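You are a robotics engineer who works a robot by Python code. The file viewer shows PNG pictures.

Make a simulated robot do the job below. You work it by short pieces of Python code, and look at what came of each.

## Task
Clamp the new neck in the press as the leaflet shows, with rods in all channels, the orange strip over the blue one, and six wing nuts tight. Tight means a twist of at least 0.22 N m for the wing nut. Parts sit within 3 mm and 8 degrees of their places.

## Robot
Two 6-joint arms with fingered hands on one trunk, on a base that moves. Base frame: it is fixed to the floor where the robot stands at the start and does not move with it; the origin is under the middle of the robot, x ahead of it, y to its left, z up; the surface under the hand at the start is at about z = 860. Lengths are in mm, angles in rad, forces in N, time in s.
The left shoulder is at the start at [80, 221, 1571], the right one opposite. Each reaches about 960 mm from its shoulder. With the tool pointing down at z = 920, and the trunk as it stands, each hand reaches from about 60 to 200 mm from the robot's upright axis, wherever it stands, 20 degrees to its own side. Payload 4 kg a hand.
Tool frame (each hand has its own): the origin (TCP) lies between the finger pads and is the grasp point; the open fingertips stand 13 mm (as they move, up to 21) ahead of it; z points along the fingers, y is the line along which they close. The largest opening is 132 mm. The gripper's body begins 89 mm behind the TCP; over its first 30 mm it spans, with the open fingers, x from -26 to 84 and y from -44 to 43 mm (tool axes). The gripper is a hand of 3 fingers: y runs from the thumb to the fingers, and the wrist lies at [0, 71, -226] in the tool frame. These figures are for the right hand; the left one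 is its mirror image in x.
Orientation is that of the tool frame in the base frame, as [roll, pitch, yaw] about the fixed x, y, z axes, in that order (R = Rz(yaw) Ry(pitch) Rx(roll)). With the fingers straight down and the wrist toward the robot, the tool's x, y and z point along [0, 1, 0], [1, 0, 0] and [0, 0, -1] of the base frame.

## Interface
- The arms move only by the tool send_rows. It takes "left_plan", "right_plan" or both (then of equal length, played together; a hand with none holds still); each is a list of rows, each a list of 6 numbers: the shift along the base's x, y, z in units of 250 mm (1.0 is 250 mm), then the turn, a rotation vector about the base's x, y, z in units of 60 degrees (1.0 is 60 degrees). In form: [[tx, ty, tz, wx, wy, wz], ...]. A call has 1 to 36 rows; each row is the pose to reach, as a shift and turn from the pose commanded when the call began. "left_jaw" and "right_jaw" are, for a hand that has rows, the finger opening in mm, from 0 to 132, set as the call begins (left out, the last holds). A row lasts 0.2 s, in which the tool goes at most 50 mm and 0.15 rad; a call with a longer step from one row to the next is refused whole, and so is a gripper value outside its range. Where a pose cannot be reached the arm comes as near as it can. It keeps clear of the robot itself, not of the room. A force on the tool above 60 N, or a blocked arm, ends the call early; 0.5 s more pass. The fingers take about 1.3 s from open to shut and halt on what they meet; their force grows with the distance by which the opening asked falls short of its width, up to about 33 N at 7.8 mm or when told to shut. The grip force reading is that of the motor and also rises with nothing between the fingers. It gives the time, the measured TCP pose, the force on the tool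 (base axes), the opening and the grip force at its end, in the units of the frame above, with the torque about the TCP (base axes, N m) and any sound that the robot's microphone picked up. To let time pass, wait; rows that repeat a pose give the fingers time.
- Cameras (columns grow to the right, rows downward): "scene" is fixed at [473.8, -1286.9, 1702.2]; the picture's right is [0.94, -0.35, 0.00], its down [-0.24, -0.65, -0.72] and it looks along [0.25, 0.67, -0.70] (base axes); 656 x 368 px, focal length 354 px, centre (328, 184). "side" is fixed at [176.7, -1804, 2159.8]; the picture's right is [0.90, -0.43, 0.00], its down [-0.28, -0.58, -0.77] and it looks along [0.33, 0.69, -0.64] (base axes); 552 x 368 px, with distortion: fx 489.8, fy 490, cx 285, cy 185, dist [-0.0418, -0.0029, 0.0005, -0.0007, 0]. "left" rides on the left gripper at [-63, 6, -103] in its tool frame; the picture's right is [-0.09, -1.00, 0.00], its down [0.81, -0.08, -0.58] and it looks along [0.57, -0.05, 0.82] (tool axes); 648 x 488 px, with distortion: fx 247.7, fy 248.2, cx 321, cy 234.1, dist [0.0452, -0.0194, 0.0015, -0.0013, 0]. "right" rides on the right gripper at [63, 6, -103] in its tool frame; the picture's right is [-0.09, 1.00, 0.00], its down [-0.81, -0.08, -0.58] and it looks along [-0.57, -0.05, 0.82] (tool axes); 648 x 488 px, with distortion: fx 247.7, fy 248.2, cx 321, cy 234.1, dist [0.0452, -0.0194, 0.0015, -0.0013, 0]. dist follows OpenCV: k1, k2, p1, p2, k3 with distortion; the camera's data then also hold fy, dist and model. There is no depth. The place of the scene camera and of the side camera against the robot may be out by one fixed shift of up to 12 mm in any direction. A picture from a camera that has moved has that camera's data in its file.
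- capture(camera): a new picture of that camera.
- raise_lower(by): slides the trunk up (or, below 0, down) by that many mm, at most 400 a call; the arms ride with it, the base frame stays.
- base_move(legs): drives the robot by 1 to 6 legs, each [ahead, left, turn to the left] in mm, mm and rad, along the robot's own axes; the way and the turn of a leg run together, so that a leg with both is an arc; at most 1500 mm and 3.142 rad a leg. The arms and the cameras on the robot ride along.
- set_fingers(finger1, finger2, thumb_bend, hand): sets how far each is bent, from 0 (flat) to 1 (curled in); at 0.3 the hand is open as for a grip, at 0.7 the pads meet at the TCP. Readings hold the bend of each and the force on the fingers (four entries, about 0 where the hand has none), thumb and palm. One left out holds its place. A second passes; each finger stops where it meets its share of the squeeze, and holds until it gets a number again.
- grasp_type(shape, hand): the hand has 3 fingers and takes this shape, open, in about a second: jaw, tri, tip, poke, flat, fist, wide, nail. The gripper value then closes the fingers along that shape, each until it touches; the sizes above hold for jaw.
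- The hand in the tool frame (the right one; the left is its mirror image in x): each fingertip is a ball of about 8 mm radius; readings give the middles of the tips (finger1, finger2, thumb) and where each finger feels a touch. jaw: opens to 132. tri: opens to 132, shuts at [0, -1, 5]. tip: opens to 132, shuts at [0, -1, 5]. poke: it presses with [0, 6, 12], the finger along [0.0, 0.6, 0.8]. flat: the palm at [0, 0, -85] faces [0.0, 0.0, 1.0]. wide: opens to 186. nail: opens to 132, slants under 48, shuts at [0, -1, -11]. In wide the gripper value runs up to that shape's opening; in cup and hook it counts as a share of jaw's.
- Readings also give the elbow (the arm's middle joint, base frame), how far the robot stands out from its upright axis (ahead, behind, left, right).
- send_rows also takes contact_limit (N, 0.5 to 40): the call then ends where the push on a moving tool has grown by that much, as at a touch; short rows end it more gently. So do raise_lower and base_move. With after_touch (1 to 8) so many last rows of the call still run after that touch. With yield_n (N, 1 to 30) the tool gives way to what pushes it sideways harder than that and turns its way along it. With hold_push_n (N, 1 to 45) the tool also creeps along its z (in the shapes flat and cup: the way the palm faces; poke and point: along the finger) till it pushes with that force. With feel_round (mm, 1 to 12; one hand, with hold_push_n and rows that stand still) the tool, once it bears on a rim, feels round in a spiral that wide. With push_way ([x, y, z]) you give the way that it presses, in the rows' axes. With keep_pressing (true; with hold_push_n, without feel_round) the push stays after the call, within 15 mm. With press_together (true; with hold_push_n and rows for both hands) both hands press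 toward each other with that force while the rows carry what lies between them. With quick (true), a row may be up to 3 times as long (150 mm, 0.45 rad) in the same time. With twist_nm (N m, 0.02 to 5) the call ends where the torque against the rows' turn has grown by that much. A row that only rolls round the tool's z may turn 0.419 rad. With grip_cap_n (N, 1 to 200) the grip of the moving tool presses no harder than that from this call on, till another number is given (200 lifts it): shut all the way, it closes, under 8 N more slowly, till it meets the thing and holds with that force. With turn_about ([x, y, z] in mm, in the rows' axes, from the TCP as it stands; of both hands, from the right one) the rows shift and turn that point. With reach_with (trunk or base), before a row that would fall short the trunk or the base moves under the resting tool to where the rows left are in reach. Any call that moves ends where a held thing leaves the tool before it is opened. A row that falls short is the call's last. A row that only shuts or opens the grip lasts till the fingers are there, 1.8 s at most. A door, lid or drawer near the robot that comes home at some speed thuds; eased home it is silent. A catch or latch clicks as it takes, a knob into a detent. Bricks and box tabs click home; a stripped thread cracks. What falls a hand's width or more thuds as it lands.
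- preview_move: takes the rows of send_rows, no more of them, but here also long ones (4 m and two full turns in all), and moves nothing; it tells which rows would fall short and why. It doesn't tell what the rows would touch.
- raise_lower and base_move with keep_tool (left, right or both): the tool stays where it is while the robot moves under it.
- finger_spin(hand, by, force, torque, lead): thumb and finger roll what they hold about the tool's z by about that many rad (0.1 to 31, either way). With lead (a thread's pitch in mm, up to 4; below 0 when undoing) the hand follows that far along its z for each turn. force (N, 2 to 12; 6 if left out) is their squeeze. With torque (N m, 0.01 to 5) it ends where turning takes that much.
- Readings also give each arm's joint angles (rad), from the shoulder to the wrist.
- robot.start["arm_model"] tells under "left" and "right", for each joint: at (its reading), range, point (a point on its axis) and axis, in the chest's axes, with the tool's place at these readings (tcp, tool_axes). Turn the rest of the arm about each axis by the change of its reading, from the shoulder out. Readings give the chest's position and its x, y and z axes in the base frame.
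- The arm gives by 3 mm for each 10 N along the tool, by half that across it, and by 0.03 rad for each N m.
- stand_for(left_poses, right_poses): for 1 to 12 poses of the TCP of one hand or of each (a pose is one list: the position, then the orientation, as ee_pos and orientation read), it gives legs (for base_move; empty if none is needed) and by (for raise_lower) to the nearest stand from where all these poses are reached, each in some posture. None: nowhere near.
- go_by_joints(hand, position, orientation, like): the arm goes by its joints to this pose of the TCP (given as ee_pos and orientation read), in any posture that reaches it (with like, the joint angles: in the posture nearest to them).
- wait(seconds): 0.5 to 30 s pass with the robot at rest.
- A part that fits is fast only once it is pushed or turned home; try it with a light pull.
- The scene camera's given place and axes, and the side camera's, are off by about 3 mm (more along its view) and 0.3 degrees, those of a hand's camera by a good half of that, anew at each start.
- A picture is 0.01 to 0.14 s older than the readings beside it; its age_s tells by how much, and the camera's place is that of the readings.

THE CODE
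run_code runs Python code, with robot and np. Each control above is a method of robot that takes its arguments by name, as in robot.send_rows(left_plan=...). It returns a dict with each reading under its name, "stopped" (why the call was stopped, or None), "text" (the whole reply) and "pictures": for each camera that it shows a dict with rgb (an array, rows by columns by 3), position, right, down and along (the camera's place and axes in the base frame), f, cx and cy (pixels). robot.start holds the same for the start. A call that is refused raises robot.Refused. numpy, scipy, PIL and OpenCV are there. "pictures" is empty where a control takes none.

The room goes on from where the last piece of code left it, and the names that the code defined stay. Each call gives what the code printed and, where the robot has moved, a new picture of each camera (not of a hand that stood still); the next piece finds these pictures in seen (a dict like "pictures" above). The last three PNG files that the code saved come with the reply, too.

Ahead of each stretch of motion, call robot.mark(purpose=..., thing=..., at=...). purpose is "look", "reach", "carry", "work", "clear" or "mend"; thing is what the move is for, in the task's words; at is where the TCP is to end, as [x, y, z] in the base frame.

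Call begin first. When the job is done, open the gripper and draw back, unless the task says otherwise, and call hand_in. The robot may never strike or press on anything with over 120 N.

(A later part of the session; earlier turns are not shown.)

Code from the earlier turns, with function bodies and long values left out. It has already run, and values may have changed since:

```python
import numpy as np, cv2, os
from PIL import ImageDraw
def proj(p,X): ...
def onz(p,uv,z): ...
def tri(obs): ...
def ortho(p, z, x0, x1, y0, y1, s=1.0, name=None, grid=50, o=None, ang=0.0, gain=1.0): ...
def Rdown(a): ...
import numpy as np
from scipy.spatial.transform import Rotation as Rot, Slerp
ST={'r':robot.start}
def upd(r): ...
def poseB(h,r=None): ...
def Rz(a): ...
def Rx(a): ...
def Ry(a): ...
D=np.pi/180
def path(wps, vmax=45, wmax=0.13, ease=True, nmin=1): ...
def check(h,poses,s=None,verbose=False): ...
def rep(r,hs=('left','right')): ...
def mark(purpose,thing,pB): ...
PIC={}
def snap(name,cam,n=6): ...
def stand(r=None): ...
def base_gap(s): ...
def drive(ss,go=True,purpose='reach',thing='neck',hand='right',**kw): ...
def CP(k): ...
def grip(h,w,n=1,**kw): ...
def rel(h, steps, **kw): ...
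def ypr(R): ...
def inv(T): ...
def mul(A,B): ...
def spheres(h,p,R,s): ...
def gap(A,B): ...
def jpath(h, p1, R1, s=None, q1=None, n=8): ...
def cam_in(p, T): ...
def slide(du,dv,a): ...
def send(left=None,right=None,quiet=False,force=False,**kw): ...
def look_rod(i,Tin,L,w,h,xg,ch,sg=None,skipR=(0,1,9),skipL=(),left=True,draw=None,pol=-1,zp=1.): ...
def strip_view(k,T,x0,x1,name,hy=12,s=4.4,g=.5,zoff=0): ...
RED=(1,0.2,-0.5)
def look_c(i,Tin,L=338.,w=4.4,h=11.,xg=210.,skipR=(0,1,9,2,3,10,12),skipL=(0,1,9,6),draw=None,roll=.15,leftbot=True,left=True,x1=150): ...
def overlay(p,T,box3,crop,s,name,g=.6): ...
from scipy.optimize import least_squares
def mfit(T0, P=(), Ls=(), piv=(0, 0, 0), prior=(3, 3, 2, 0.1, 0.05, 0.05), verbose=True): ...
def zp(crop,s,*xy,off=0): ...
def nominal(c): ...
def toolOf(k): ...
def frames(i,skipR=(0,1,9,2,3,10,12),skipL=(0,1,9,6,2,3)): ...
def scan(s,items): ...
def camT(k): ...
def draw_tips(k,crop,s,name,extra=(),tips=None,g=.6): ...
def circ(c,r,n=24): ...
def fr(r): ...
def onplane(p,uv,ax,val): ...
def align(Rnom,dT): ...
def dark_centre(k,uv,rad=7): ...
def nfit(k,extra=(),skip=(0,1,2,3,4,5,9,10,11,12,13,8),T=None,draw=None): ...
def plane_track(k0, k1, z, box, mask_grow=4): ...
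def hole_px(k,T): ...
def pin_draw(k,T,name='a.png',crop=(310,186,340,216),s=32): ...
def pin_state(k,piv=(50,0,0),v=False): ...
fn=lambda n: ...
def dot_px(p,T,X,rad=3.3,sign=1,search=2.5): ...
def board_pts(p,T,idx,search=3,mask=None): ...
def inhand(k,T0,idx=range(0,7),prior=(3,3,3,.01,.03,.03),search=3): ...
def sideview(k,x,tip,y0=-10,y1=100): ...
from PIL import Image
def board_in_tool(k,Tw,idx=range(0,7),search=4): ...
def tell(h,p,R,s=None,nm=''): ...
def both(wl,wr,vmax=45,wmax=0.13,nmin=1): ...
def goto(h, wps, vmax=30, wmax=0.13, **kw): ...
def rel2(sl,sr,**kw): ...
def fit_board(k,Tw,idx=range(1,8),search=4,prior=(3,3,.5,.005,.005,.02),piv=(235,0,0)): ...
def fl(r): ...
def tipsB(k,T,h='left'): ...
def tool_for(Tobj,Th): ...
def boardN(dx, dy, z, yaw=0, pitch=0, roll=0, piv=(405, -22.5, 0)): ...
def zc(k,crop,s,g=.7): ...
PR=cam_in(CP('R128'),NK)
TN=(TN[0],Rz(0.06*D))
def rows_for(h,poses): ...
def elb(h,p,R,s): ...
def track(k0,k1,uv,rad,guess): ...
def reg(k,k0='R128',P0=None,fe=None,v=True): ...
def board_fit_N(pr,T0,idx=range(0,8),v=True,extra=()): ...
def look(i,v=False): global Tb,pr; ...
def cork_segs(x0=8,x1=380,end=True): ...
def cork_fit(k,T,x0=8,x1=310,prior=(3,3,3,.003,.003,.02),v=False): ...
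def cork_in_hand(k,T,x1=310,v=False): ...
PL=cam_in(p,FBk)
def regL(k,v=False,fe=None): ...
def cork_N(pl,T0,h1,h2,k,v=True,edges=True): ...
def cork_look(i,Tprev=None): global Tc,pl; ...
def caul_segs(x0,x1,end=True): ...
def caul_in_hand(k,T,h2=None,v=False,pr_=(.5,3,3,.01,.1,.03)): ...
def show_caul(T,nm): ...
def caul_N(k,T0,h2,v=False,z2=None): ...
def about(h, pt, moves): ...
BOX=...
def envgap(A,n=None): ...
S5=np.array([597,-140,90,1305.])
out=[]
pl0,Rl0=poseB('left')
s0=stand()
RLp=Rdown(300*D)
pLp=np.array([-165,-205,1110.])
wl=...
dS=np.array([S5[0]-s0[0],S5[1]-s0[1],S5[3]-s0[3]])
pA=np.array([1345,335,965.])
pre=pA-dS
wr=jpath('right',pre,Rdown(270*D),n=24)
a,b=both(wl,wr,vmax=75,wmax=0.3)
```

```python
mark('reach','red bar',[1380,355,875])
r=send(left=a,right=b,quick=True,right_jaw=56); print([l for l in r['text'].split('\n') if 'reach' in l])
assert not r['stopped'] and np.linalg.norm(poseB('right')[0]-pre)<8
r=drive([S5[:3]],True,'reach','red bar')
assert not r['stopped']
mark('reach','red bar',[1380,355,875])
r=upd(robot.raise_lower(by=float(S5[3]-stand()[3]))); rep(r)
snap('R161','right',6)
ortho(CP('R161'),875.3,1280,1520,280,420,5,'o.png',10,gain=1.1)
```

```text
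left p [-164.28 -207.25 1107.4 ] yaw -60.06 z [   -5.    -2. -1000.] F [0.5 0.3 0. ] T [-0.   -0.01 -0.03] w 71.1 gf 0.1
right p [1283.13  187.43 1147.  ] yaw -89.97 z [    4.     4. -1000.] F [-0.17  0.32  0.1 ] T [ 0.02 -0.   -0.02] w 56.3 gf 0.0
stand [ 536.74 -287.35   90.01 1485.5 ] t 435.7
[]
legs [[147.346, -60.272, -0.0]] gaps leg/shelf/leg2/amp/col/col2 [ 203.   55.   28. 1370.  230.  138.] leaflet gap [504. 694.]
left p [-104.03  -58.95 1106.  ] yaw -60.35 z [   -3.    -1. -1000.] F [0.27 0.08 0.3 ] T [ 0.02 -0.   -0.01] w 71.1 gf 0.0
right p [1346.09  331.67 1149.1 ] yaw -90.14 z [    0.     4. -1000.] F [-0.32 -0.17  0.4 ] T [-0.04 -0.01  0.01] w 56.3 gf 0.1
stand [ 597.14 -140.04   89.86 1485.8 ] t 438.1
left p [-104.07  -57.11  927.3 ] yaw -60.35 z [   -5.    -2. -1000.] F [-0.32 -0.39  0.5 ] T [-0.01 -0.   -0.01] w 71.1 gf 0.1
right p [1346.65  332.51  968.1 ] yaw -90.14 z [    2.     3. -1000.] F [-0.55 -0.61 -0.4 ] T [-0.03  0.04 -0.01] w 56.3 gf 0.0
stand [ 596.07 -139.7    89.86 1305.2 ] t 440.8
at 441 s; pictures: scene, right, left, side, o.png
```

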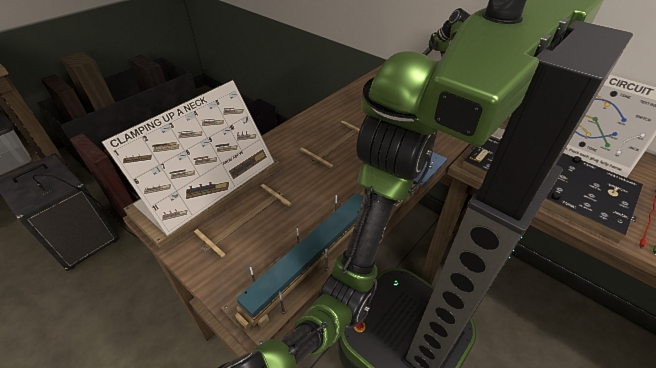

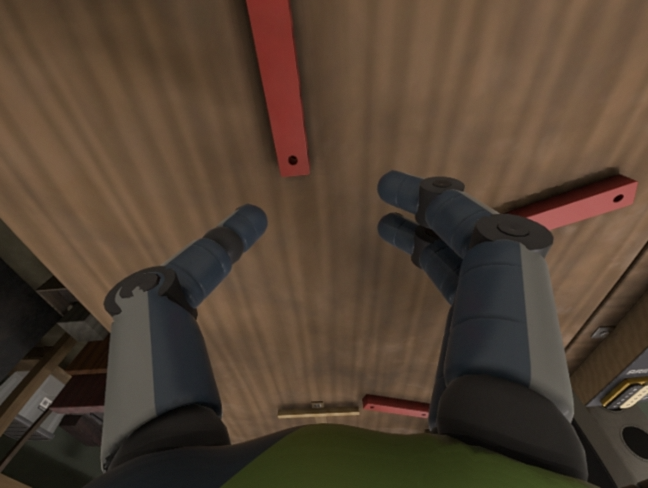

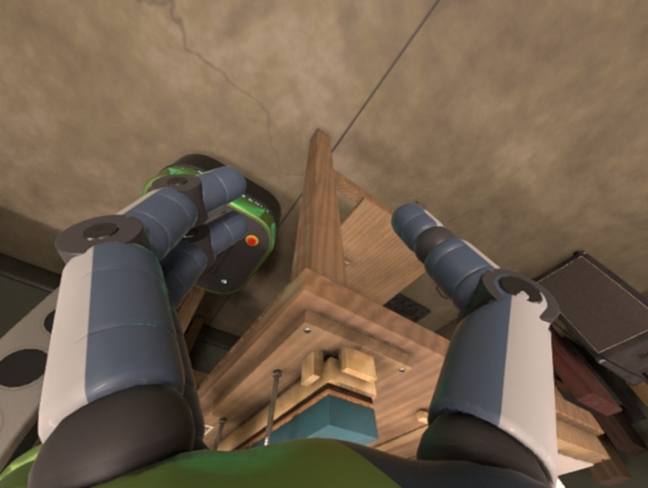

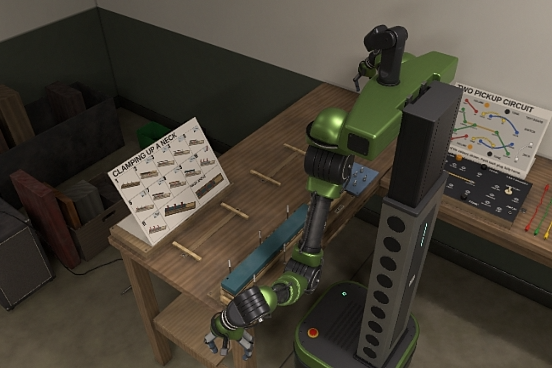

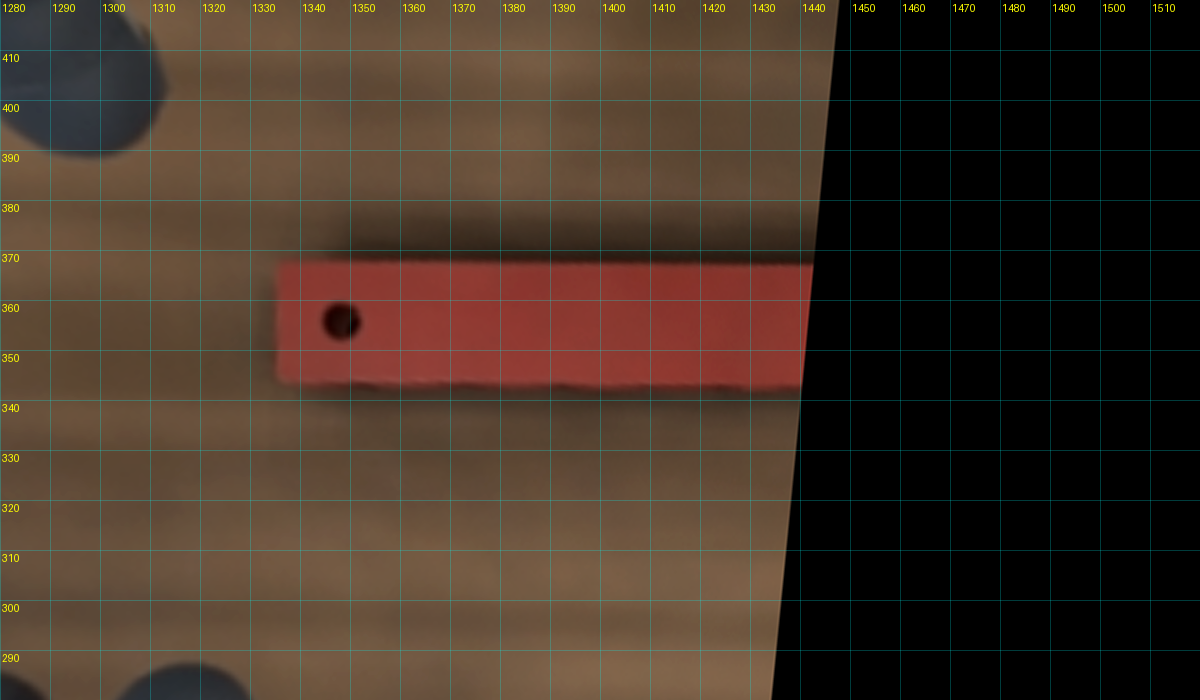

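```python
def redsegs(x0=-62,x1=62,ends=(1,1)):
    sg=[([x0,12,0],[x1,12,0],[0,1,0],-1,RED),([x0,-12,0],[x1,-12,0],[0,-1,0],-1,RED)]
    if ends[0]: sg.append(([-65,-10,0],[-65,10,0],[-1,0,0],-1,RED))
    if ends[1]: sg.append(([65,-10,0],[65,10,0],[1,0,0],-1,RED))
    return sg
TB=(np.array([1400.3,355.3,876.]),Rz(-0.4*D))
RG=Rdown(269.6*D); pg=TB[0]+TB[1]@[-21,0,0]
r=goto('right',[(pg+[-4,-3,50],RG),(pg+[0,0,22],RG)],vmax=22,right_jaw=42); fr(r)
snap('R162','right',6)
Image.fromarray(zc('R162',(220,0,440,260),4)).save('z.png')
h=dark_centre('R162',proj(CP('R162'),TB[0]+TB[1]@[-52,0,0]),9); print(h)
h1=dark_centre('R161',(292.5,160),8); print(h1); print(tri([(CP('R161'),h1[0]),(CP('R162'),h[0])]))
```

```text
right p [1378.49  353.71  897.8 ] yaw -90.66 z [   -1.    -2. -1000.] F [ 0.31 -0.28  0.4 ] T [-0.   -0.01  0.01] w 42.3 gf 0.0
stand [ 596.11 -139.84   89.86 1305.3 ] t 443.1
443.1 [[11.5, 28.3, 4.8], [-12.0, 29.7, 5.6], [-0.2, -29.4, 3.9]] [0.58, 0.57, 0.57] [0.0, 0.0, 0.0, 0.0, 0.1, 0.1] None [ 0.31 -0.28  0.4 ]
(array([326.42, 242.46]), np.float64(5.2679518705524275))
(array([292.33, 159.96]), np.float64(4.568779831927126))
(array([1348.32,  355.96,  875.84]), [0.24, 0.24])
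at 443 s; pictures: scene, right, side, z.png
```

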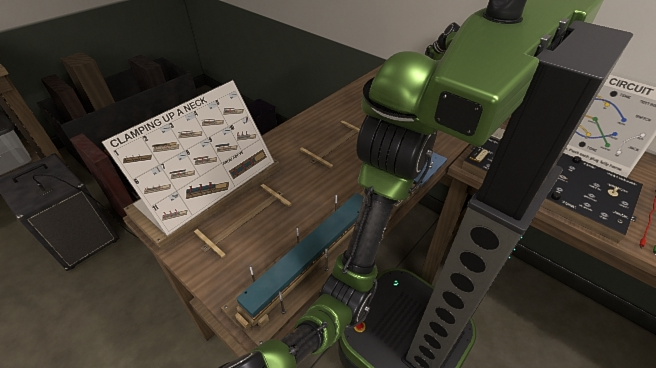

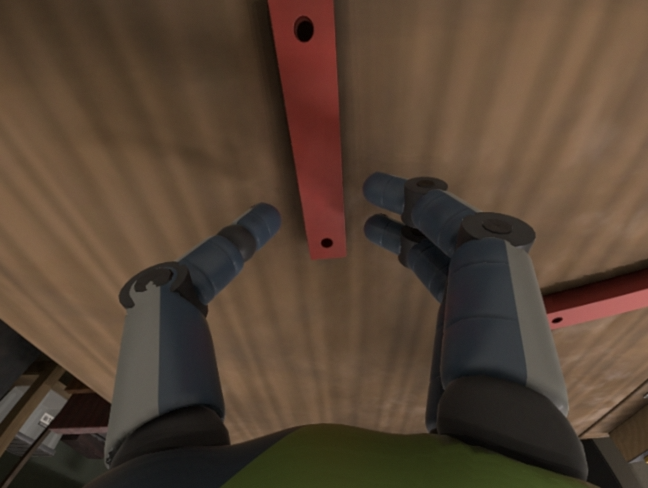

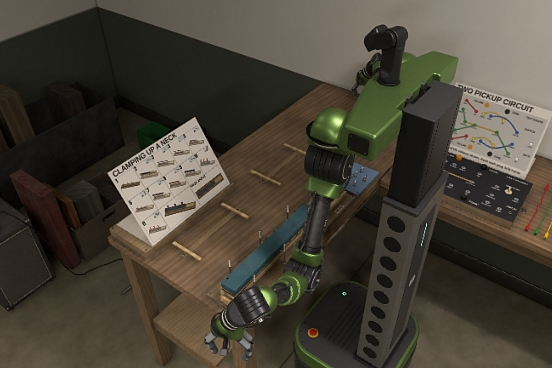

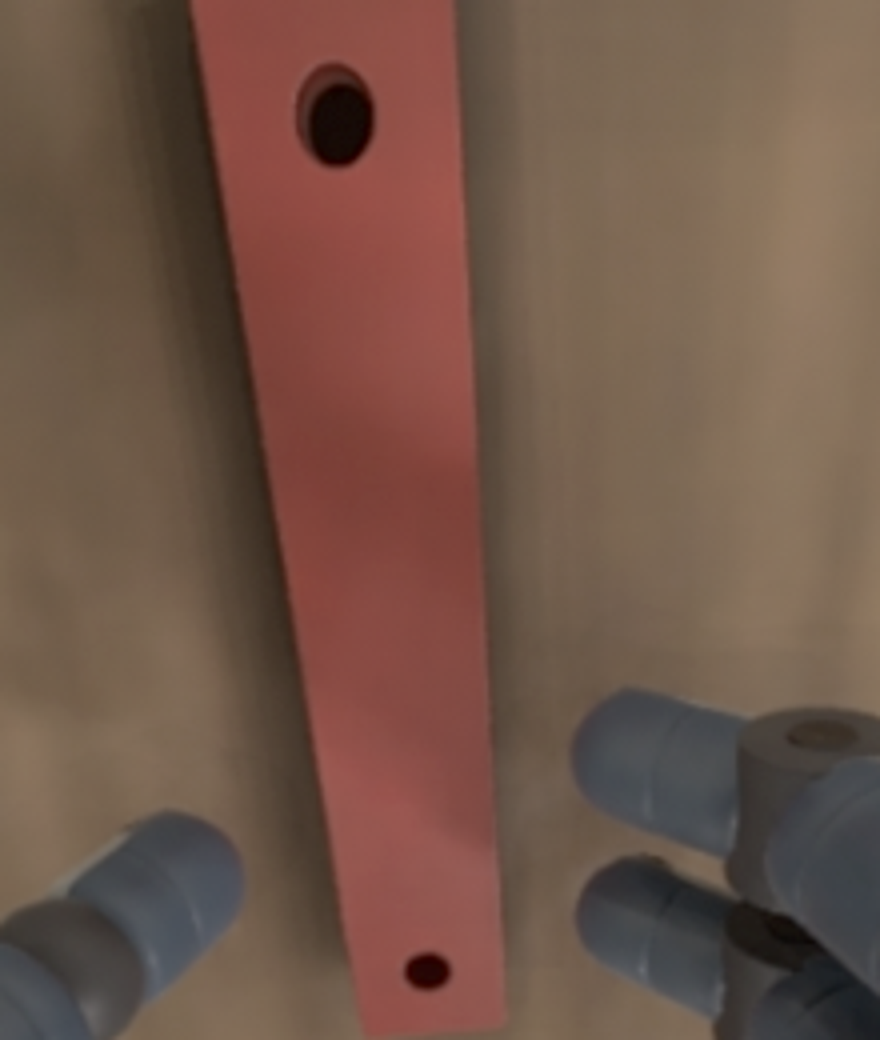

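```python
A=onz(CP('R162'),np.array([335/4+219.5,115/4-.5]),875.8); B=onz(CP('R162'),h[0],875.8); print(A,B,np.linalg.norm(A-B))
ang=np.arctan2(*(A-B)[[1,0]]); TB=((A+B)/2,Rz(ang)); G=mul(inv(TB),toolOf('R162')); print(G[0],ypr(G[1]))
d=TB[1]@(np.array([-19,0,1.2])-G[0]); yaw=-ypr(G[1])[0]*D; print(d,yaw/D)
r=rel('right',[np.r_[d[:2]*.7,d[2]*.25,0,0,yaw*.7],np.r_[d[:2],d[2]*.6,0,0,yaw],np.r_[d[:2],d[2]*.88,0,0,yaw],np.r_[d,0,0,yaw]],contact_limit=5); fr(r)
r=grip('right',0,n=1,grip_cap_n=25); fr(r)
snap('R163','right',6)
Image.fromarray(zc('R163',(220,0,440,300),3.5)).save('z.png')
```

```text
[1453.57  355.25  875.8 ] [1348.2   356.19  875.8 ] 105.3792773441897
[-21.85   0.22  22.34] [ -0.16   0.01 179.96]
[  2.85  -0.24 -21.14] 0.15924702907613714
right p [1379.48  355.78  875.1 ] yaw -90.14 z [   -1.    -3. -1000.] F [0. 0. 0.] T [-0.01  0.02  0.01] w 42.3 gf 0.0
stand [ 596.16 -139.75   89.86 1305.3 ] t 444.5
444.5 [[11.5, 28.3, 4.8], [-12.0, 29.7, 5.6], [-0.2, -29.4, 3.9]] [0.58, 0.57, 0.57] [0.0, 0.0, 0.1, 0.0, 0.0, 0.0] None [0. 0. 0.]
right p [1379.49  356.01  874.9 ] yaw -90.14 z [   -1.    -3. -1000.] F [-0.36 -0.26 -0.2 ] T [ 0.01 -0.03  0.03] w 21.3 gf 24.9
stand [ 596.21 -139.66   89.86 1305.3 ] t 446.2
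  tips [[12.3, 18.9, 4.8], [-11.6, 20.1, 4.9], [1.1, -15.7, 3.0]] ff [11.4, 11.7, 0.0, 0.1, 23.3, 0.0] touch [[12.2, 13.0, 5.7], [-12.0, 12.7, 5.1], [-0.3, -10.7, 2.6]]
446.2 [[12.3, 18.9, 4.8], [-11.6, 20.1, 4.9], [1.1, -15.7, 3.0]] [0.64, 0.64, 0.64] [11.4, 11.7, 0.0, 0.1, 23.3, 0.0] [[12.2, 13.0, 5.7], [-12.0, 12.7, 5.1], [-0.3, -10.7, 2.6]] [-0.36 -0.26 -0.2 ]
at 446 s; pictures: scene, right, side, z.png
```

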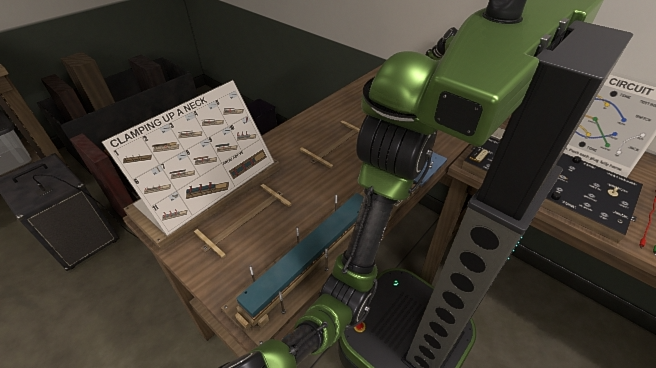

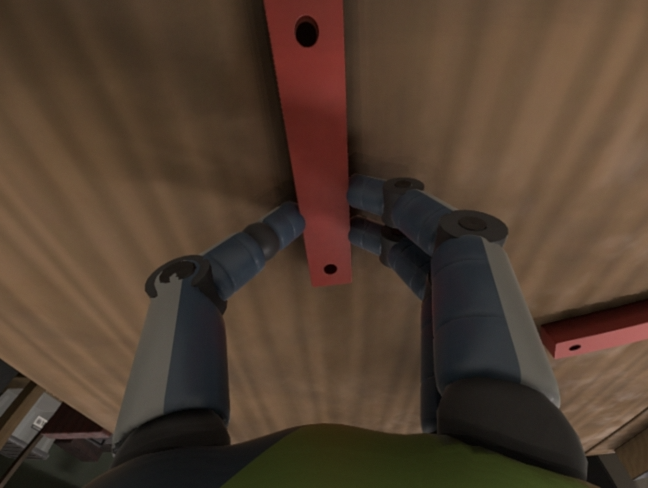

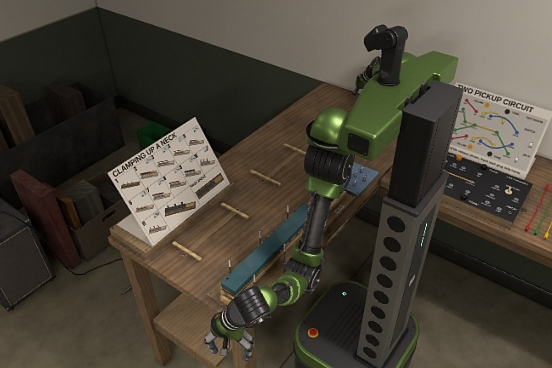

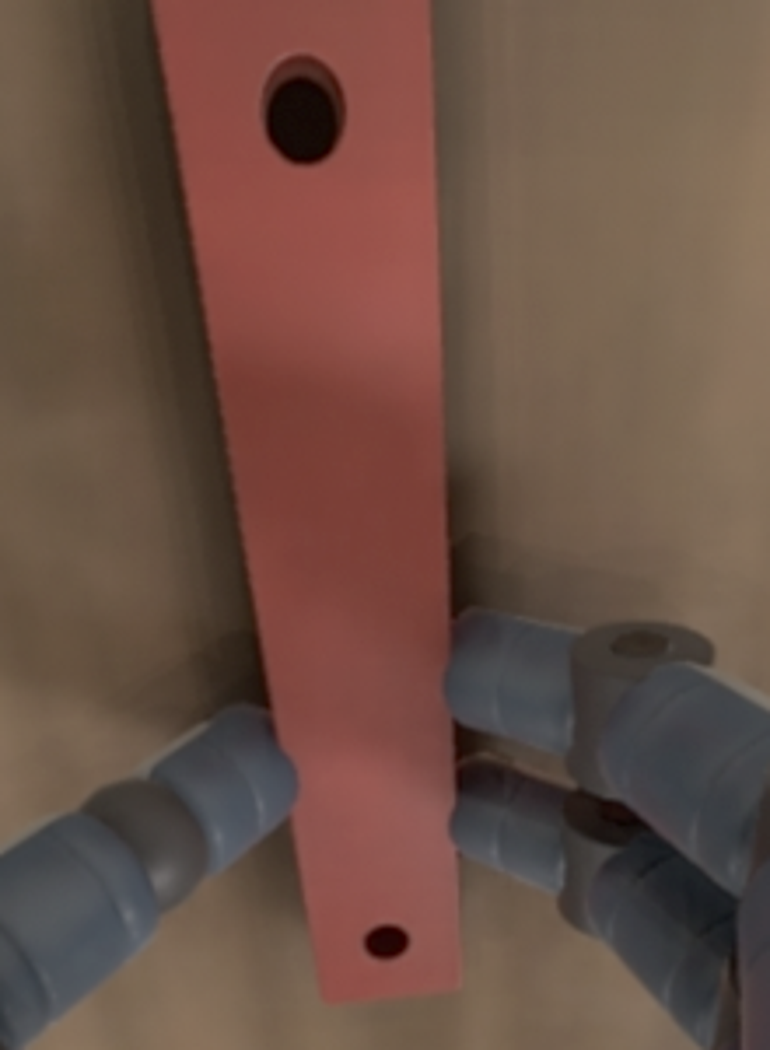

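```python
mark('carry','red bar',[282,71,960])
r=upd(robot.raise_lower(by=220.)); rep(r)
p0,R0=poseB('right'); s=stand()
pH=np.array([282+26,71,1003.]); RH=Rdown(0.)
wps=[(np.array([1150,300,1075.]),Rdown(282*D)),(np.array([800,250,1045.]),Rdown(312*D)),(np.array([500,140,1020.]),Rdown(347*D)),(pH+[40,5,3],RH),(pH,RH)]
ps=path([poseB('right')]+wps,48,0.14); print(len(ps)); check('right',ps)
print(robot.preview_move(right_plan=rows_for('right',ps))['text'])
print(min(envgap(spheres('right',p,R,s)) for p,R in ps))
```

```text
left p [-103.71  -57.08 1144.4 ] yaw -60.35 z [   -5.    -2. -1000.] F [1.4 0.5 0.7] T [-0.02 -0.01  0.01] w 71.1 gf 0.1
right p [1380.36  356.79 1095.  ] yaw -90.14 z [   -3.    -3. -1000.] F [ 0.14  0.26 -1.3 ] T [ 0.02  0.01 -0.01] w 21.3 gf 25.0
stand [ 596.61 -139.76   89.86 1524.6 ] t 449.4
25
right 25 rows: joint margin 0.16, stretch left 44, leaflet gap 257, arm lowest z 1078, max dq 0.23
every row is in reach
right fingertips at the last pose, as now bent (base frame): [[678.0, -736.0, 999.0], [689.0, -758.0, 999.0], [653.0, -763.0, 1001.0]]
28.6167406861911
at 449 s; pictures: scene, right, left, side
```

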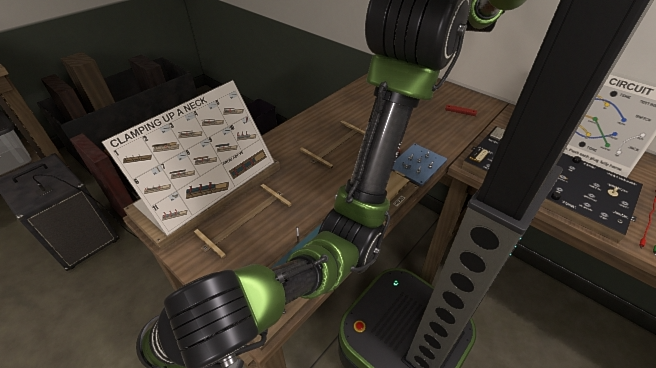

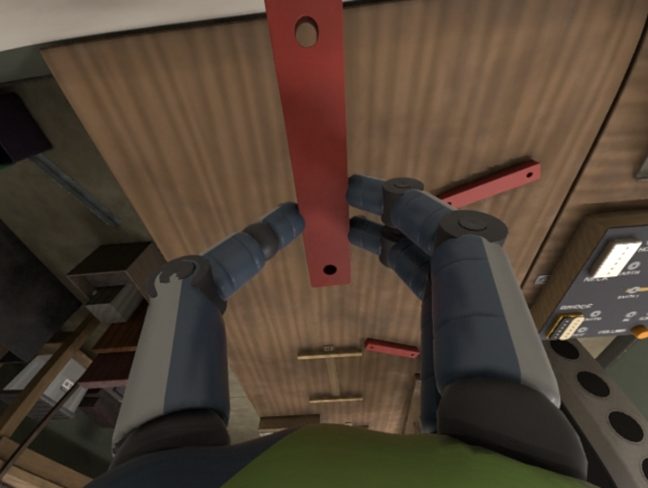

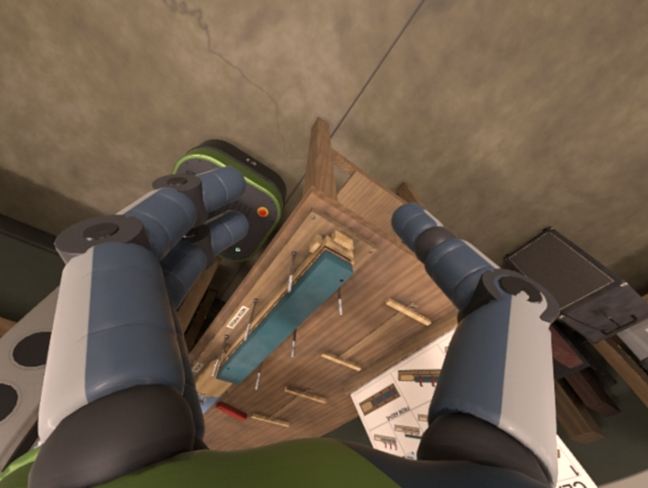

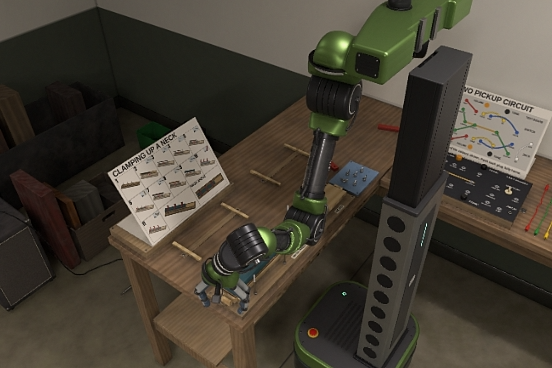

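```python
snap('R164','right',6)
r=send(right=ps); fr(r); print([l for l in r['text'].split('\n') if 'reach' in l])
snap('R165','right',8)
Image.fromarray(zc('R165',(170,0,470,330),3.3)).save('z.png')
```

```text
right p [ 305.06   68.37 1003.8 ] yaw -0.13 z [    2.     4. -1000.] F [-0.1 -0.4 -1.4] T [-0.04 -0.05  0.01] w 21.3 gf 24.7
stand [ 592.96 -140.65   89.85 1524.6 ] t 455.0
455.0 [[12.4, 16.6, 3.7], [-11.9, 17.4, 4.3], [0.4, -16.9, 3.2]] [0.65, 0.65, 0.64] [11.9, 11.3, 0.1, 0.1, 23.3, 0.1] [[12.1, 11.8, 3.9], [-10.8, 12.5, 5.0], [0.5, -12.4, 2.3]] [-0.1 -0.4 -1.4]
[]
at 455 s; pictures: scene, right, side, z.png
```

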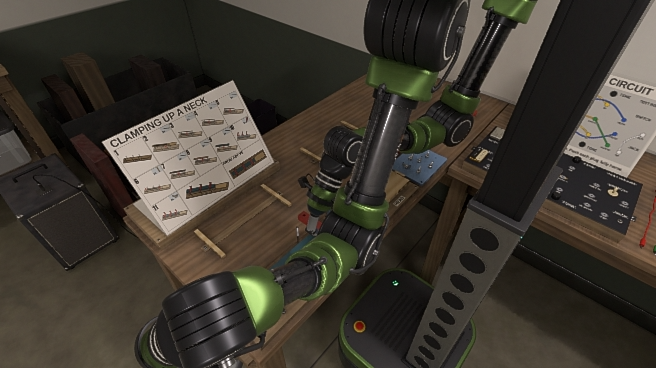

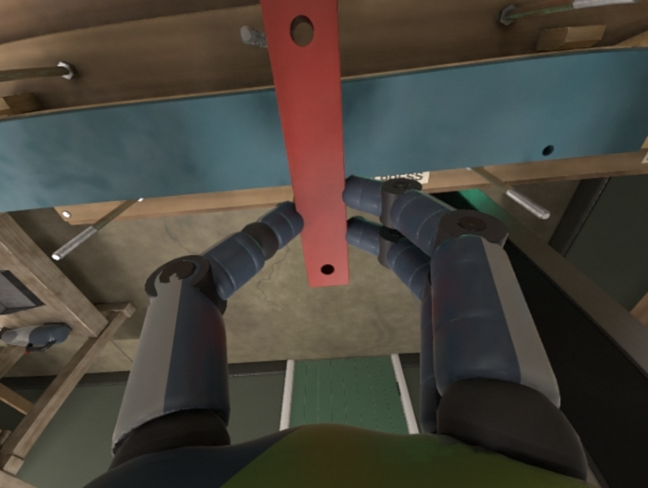

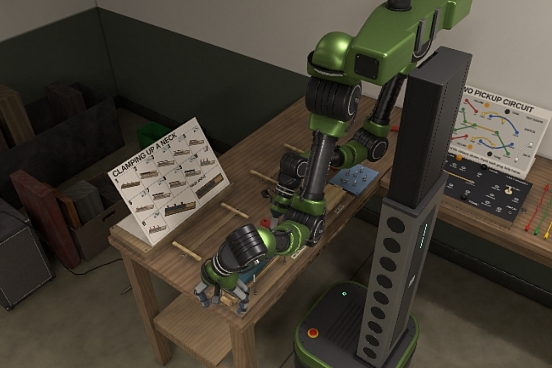

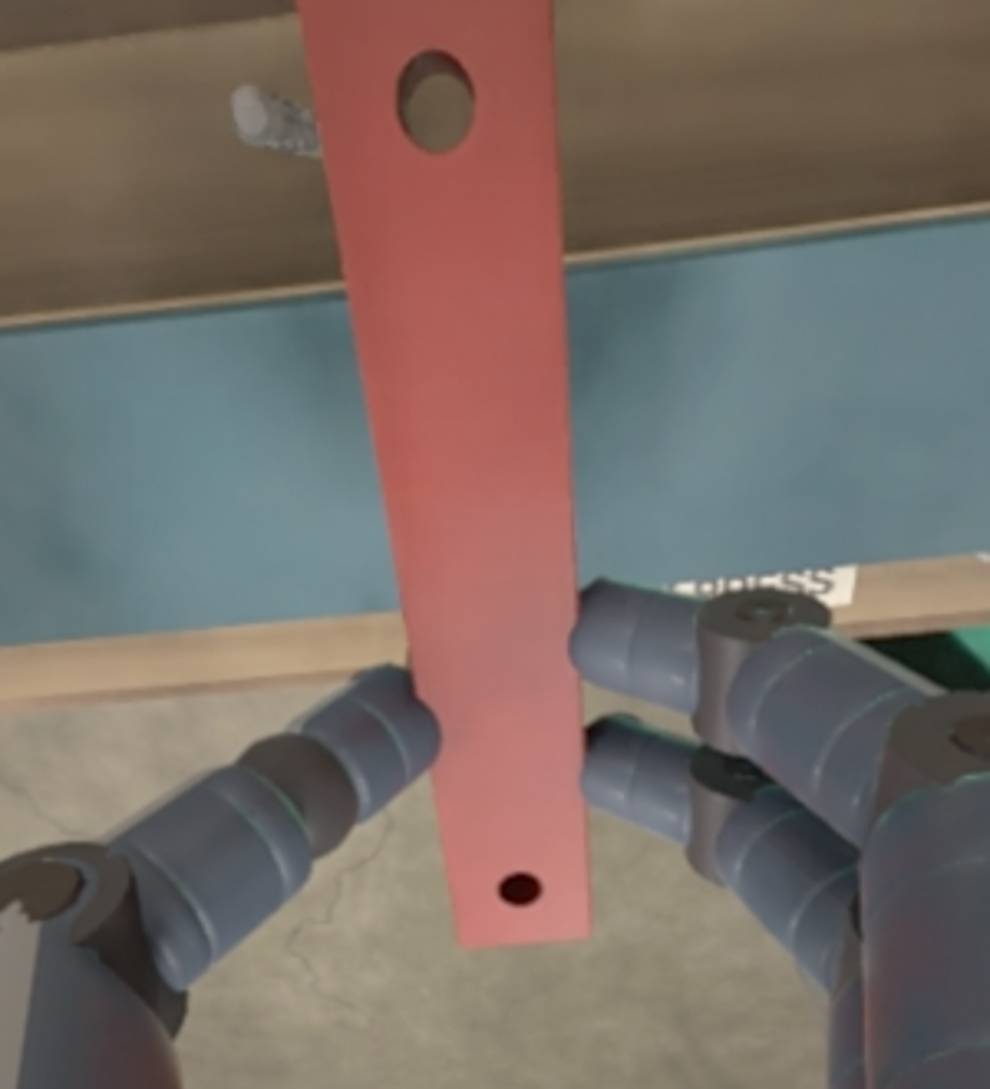

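```python
print(RED if not callable(RED) else 'callable')
def mont(items,s=12,r=12,g=.7,name='y.png',cols=6):
    ims=[]
    for k,uv in items:
        x,y=int(round(uv[0])),int(round(uv[1])); P=np.pad(PIC[k]['rgb'],((40,40),(40,40),(0,0)),'edge')[y+40-r:y+40+r+1,x+40-r:x+40+r+1]
        I=Image.fromarray((255*(P/255.)**g).astype(np.uint8)).resize(((2*r+1)*s,)*2,Image.BICUBIC); d=ImageDraw.Draw(I)
        cx,cy=(uv[0]-x+r+.5)*s,(uv[1]-y+r+.5)*s; d.line([(cx-5,cy),(cx+5,cy)],fill=(0,255,0)); d.line([(cx,cy-5),(cx,cy+5)],fill=(0,255,0)); d.text((2,2),'%s %.1f %.1f'%(k,uv[0],uv[1]),fill=(255,255,0))
        ims.append(np.array(I))
    while len(ims)%cols and len(ims)>cols: ims.append(ims[0]*0)
    Image.fromarray(np.concatenate([np.concatenate(ims[i:i+cols],1) for i in range(0,len(ims),cols)],0)).save(name)
STUD={(i,j):np.array([75+160*i,(-52,52)[j],62.]) for i in range(3) for j in range(2)}
PLn=cam_in(PL,inv((np.array([0.55,-0.1,6.]),Rz(-0.05*D))))
it=[('R128',proj(PR,STUD[a])) for a in [(2,1),(2,0),(1,0),(0,0)]]+[('L145',proj(PLn,STUD[a])) for a in [(0,1),(0,0),(1,0),(2,0)]]
p=cam_in(CP('R165'),TN); it+=[('R165',proj(p,STUD[a])) for a in [(1,1),(0,0),(2,0)]]
mont(it,cols=4)
```

```text
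(1, 0.2, -0.5)
at 455 s; pictures: y.png
```

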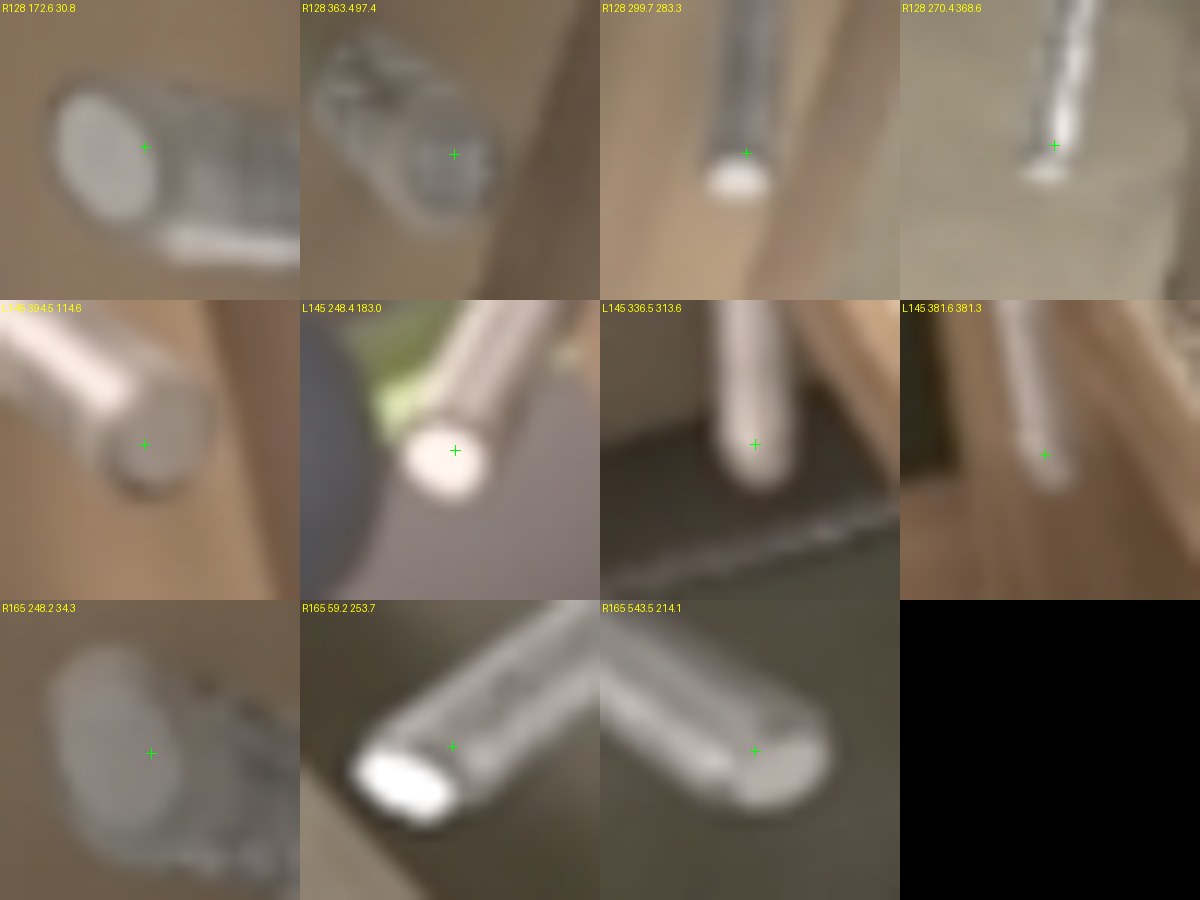

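```python
obs=[(PR,(2,1),(169.4,31.4)),(PR,(2,0),(363.2,97.8)),(PR,(1,0),(299.0,285.5)),(PR,(0,0),(269.6,370.8)),(PLn,(0,1),(395.8,113.5)),(PLn,(0,0),(247.6,183.8)),(PLn,(1,0),(336.8,315.4)),(PLn,(2,0),(382.0,382.7))]
def grid(x,a): 
    return np.array([x[0],x[1],x[2]])+Rz(x[5])@np.array([(a[0]-1)*x[3],(a[1]*2-1)*x[4],0])
sol=least_squares(lambda x:np.concatenate([proj(p,grid(x,a))-uv for p,a,uv in obs]),[235,0,64,160,52,0]); print(sol.x,np.round(sol.fun,2))
STUD={a:grid(np.r_[sol.x[:3],160,52,sol.x[5]],a) for a in STUD}
def samp(img,uv): return cv2.remap(img,uv[...,0].astype(np.float32),uv[...,1].astype(np.float32),cv2.INTER_CUBIC)
def ring(p,T,c,r0,r1,img,pol,n=32):
    # strongest radial edge on each of n rays round c (object frame)
    rs=np.linspace(r0,r1,40); th=np.arange(n)*2*np.pi/n; out=[]
    X=np.array(c,float)+np.stack([np.outer(np.cos(th),rs),np.outer(np.sin(th),rs),np.zeros((n,40))],-1)
    V=samp(img,proj(p,T[0]+X@T[1].T)); g=np.gradient(cv2.GaussianBlur(V,(7,1),1.5),axis=1); g=np.abs(g) if pol==0 else pol*g
    for i in range(n):
        j=2+g[i,2:-2].argmax(); out.append((X[i,j],g[i,j]))
    return out
def circfit(P,r=None):
    P=np.array(P)[:,:2]; s=least_squares(lambda x:np.linalg.norm(P-x[:2],axis=1)-(x[2] if r is None else r),np.r_[P.mean(0),3.8],loss='soft_l1',f_scale=.08); return s.x,np.median(np.abs(s.fun))
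def bar_in_hand(k,T,v=True):
    p=camT(k); rgb=PIC[k]['rgb'].astype(np.float32); red=rgb@np.array([1,-.5,-.5],np.float32)
    for it in range(3):
        P=[]
        for x in (52,-52):
            o=ring(p,T,(x,0,0),1.5,6.5,red,1) if x<0 else [q for q in ring(p,T,(x,0,0),2.9 if it else 2,5.5,rgb[...,0],1)]
            c,m=circfit([q[0] for q in o]); P.append((p,(x,0,0),proj(p,T[0]+T[1]@[c[0],c[1],0]),.12))
            if v and it==2: print('  hole',x,np.round(c,2),round(m,2))
        T=mfit(T,P,piv=(-19,0,-5),prior=(3,3,1,.02,.01,.05),verbose=False)
    o=ring(p,T,(52,0,-15.5),2,5.8,red,1); Q=[]
    for X,g in o:
        Ti=inv(T); cam=Ti[0]+Ti[1]@p['position']; Y=cam+(X-cam)*(cam[2]/(cam[2]-X[2]))
        if np.linalg.norm(Y[:2]-[52,0])<3.62: Q.append(X)
    cb,m=circfit(Q,3.85) if len(Q)>8 else (np.array([52,0,0]),9)
    print(k,'bar',T[0],ypr(T[1]),'bottom ring',np.round(cb[:2],2),len(Q),round(m,2))
    return T,np.array([cb[0]-52,cb[1],-15.5])
TBH=mul(inv(toolOf('R163')),TB)
for k in ('R163','R164','R165'): TBH,db=bar_in_hand(k,TBH)
```

```text
[234.47   0.4   64.31 160.16  52.04   0.  ] [-0.03 -0.42 -0.21  0.52  0.07 -0.1   0.16 -0.05 -0.06  0.34 -0.17 -0.33 -0.05 -0.29  0.21  0.3 ]
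  hole 52 [51.99 -0.63  3.88] 0.03
  hole -52 [-51.99  -0.06   3.44] 0.16
R163 bar [19.97  1.82 -0.85] [   0.12   -0.06 -179.82] bottom ring [52  0] 4 9
  hole 52 [52.   -0.01  3.99] 0.04
  hole -52 [-51.93   0.07   3.36] 0.15
R164 bar [19.72  1.69 -1.09] [   0.19   -0.1  -179.82] bottom ring [52  0] 0 9
  hole 52 [51.99 -0.01  3.85] 0.04
  hole -52 [-51.96  -0.06   3.52] 0.16
R165 bar [20.21  0.3  -1.27] [   0.16   -0.12 -179.84] bottom ring [52  0] 1 9
at 455 s; pictures: none, as the robot has not moved
```

```python
def ov(k,p,circles,uv,r=24,s=12,g=.6):
    x,y=int(round(uv[0])),int(round(uv[1])); P=np.pad(PIC[k]['rgb'],((60,60),(60,60),(0,0)),'edge')[y+60-r:y+60+r+1,x+60-r:x+60+r+1]
    I=Image.fromarray((255*(P/255.)**g).astype(np.uint8)).resize(((2*r+1)*s,)*2,Image.BICUBIC); d=ImageDraw.Draw(I)
    th=np.linspace(0,2*np.pi,25)
    for T,c,rad,col in circles:
        X=np.array(c,float)+rad*np.stack([np.cos(th),np.sin(th),0*th],1); q=(proj(p,T[0]+X@T[1].T)-[x-r-.5,y-r-.5])*s
        for a in q: d.ellipse([a[0]-1.2,a[1]-1.2,a[0]+1.2,a[1]+1.2],fill=col)
    return np.array(I)
ims=[]
for k in ('R164','R165'):
    TBH,_=bar_in_hand(k,TBH,False); p=camT(k)
    ims.append(ov(k,p,[(TBH,(52,0,0),3.85,(0,255,0)),(TBH,(52,0,-15.5),3.85,(0,255,255))],proj(p,TBH[0]+TBH[1]@[52,0,0])))
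Image.fromarray(np.concatenate(ims,1)).save('y.png')
```

```text
R164 bar [19.71  1.69 -1.14] [   0.2    -0.1  -179.82] bottom ring [52  0] 0 9
R165 bar [20.21  0.28 -1.29] [   0.17   -0.12 -179.84] bottom ring [52  0] 1 9
at 455 s; pictures: y.png
```

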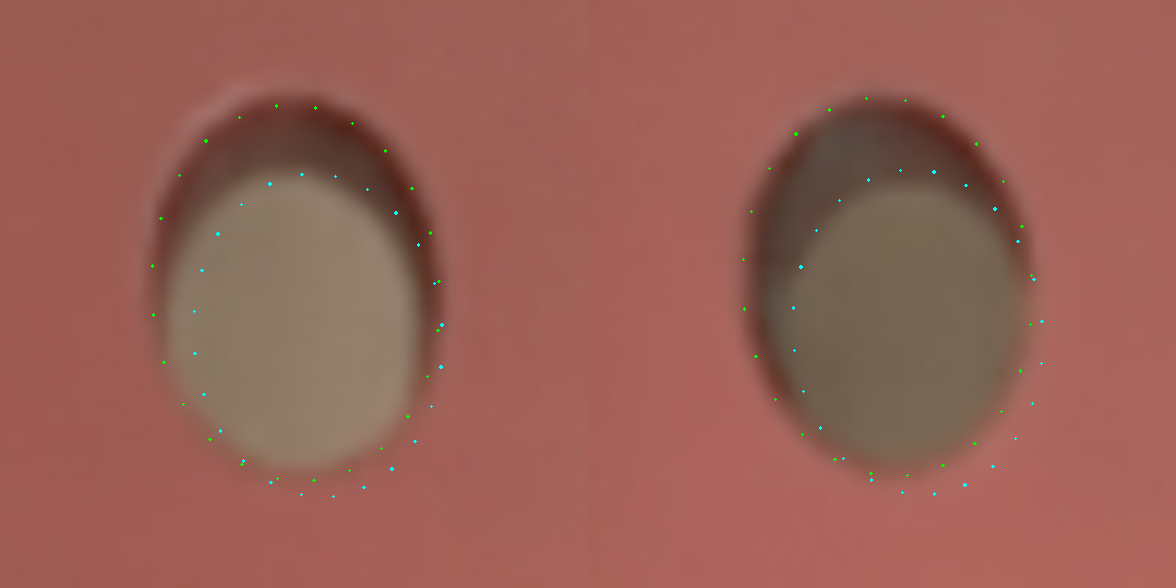

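```python
def studs_reg(k,obs,T0=None,v=True):
    p=CP(k); T=mfit(T0 or TN,[(p,STUD[a],np.array(uv,float),.3) for a,uv in obs],piv=STUD[obs[0][0]],prior=(3,3,1.2,.005,.005,.01),verbose=v); return T
def bar_state(k,Tn,i):
    T=mul(inv(Tn),mul(toolOf(k),TBH)); b=[T[0]+T[1]@[x,0,-15.5] for x in (-52,52)]
    print(k,'front',b[0]-STUD[(i,0)],'back',b[1]-STUD[(i,1)],'ypr',ypr(T[1])); return T,b
def bar_move(k,Tn,i,h):
    T,b=bar_state(k,Tn,i); G=mul(inv(Tn),toolOf(k))
    Rt=Rz(np.pi/2+sol.x[5]); Tt=((STUD[(i,0)]+STUD[(i,1)])/2+[0,0,15.5+h],Rt); Gt=mul(Tt,inv(TBH))
    d=Tn[1]@(Gt[0]-G[0]); w=Tn[1]@Rot.from_matrix(Gt[1]@G[1].T).as_rotvec(); print('move',d,w/D); return d,w
Tn=studs_reg('R165',[((1,1),(244.9,33.0)),((0,0),(55.25,256.9)),((2,0),(545.3,215.8))])
d,w=bar_move('R165',Tn,1,4.5)
e=[.15,.5,.85,1,1]; ez=[.05,.25,.55,.85,1]
r=rel('right',[np.r_[d[:2]*a,d[2]*b,w*a] for a,b in zip(e,ez)]); fr(r)
snap('R166','right',8); TBH,_=bar_in_hand('R166',TBH,False)
p=cam_in(CP('R166'),Tn); mont([('R166',proj(p,STUD[a])) for a in [(1,1),(0,0),(2,0)]],r=16,s=12)
```

```text
res/sig [-0.   1.5 -1.  -1.3  0.9 -1.1] 
  dx [-0.12 -0.22  0.41] drot [0.09 0.1  0.06]  sd [0.16 0.08 0.47 0.26 0.06 0.04]
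R165 front [24.2  -3.51 14.64] back [24.93 -3.52 14.57] ypr [89.62  0.04  0.03]
move [-24.45   3.47 -10.07] [ 0.04 -0.03  0.4 ]
right p [283.68  73.33 994.1 ] yaw 0.39 z [   -5.     2. -1000.] F [ 0.72  0.29 -0.4 ] T [-0.04  0.01 -0.01] w 21.3 gf 25.0
stand [ 592.87 -140.6    89.86 1524.6 ] t 457.2
457.2 [[12.4, 16.6, 3.7], [-11.9, 17.4, 4.3], [0.4, -16.9, 3.2]] [0.65, 0.65, 0.64] [12.0, 11.3, 0.0, 0.1, 23.2, 0.0] [[11.8, 12.9, 3.7], [-12.6, 12.2, 4.0], [-0.8, -11.7, 3.2]] [ 0.72  0.29 -0.4 ]
R166 bar [20.28  0.3  -1.48] [   0.18   -0.15 -179.84] bottom ring [52  0] 1 9
at 457 s; pictures: scene, right, side, y.png
```

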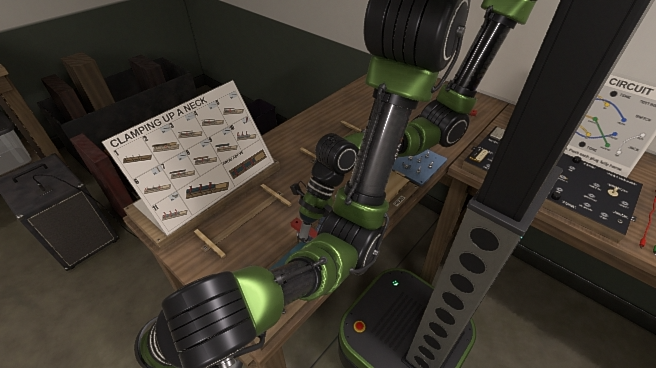

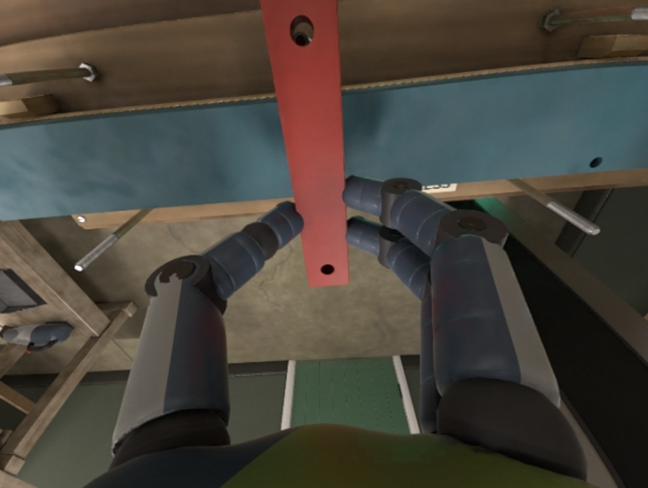

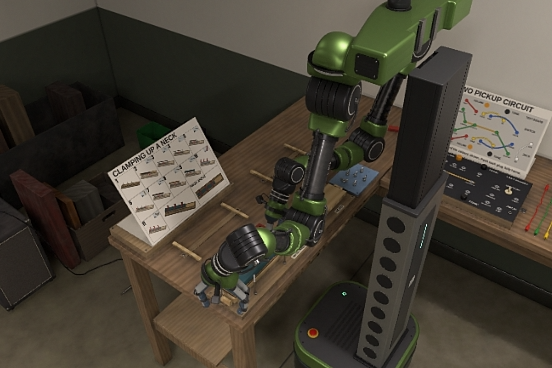

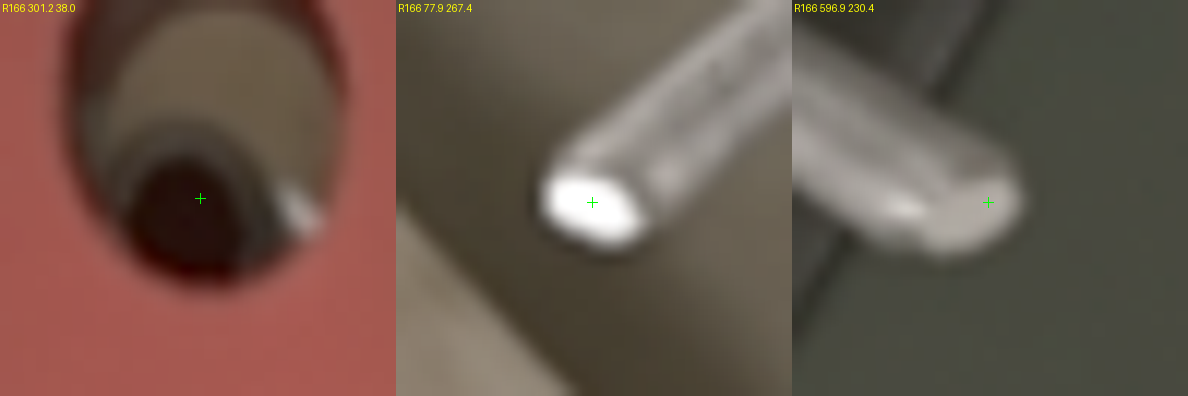

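```python
Tn=studs_reg('R166',[((1,1),(300.1,41.1)),((0,0),(77.8,267.8)),((2,0),(595.2,231.3))])
d,w=bar_move('R166',Tn,1,2.0)
r=rel('right',[np.r_[d,w]]); fr(r)
snap('R167','right',8)
p=cam_in(CP('R167'),Tn); mont([('R167',proj(p,STUD[a])) for a in [(1,1),(0,0),(2,0)]],r=16,s=12)
```

```text
res/sig [-0.1 -0.9  0.7  0.7 -0.5  0.8] 
  dx [-0.71 -0.99 -0.02] drot [-0.07  0.06  0.05]  sd [0.12 0.08 0.48 0.26 0.05 0.04]
R166 front [2.09 1.56 4.18] back [1.97 1.56 4.01] ypr [90.1   0.09  0.26]
move [-2.12 -1.59 -2.12] [ 0.09 -0.26 -0.07]
right p [282.28  71.35 992.4 ] yaw 0.44 z [    5.     4. -1000.] F [ 0.44 -0.24 -0.2 ] T [-0.04  0.03  0.  ] w 21.3 gf 24.7
stand [ 592.74 -140.64   89.86 1524.6 ] t 457.7
457.7 [[12.4, 16.6, 3.7], [-11.9, 17.4, 4.3], [0.4, -16.9, 3.2]] [0.65, 0.65, 0.64] [11.9, 11.3, 0.1, 0.0, 23.2, 0.1] [[12.1, 11.2, 3.8], [-11.8, 13.0, 3.9], [0.1, -12.5, 3.4]] [ 0.44 -0.24 -0.2 ]
at 458 s; pictures: scene, side, y.png
```

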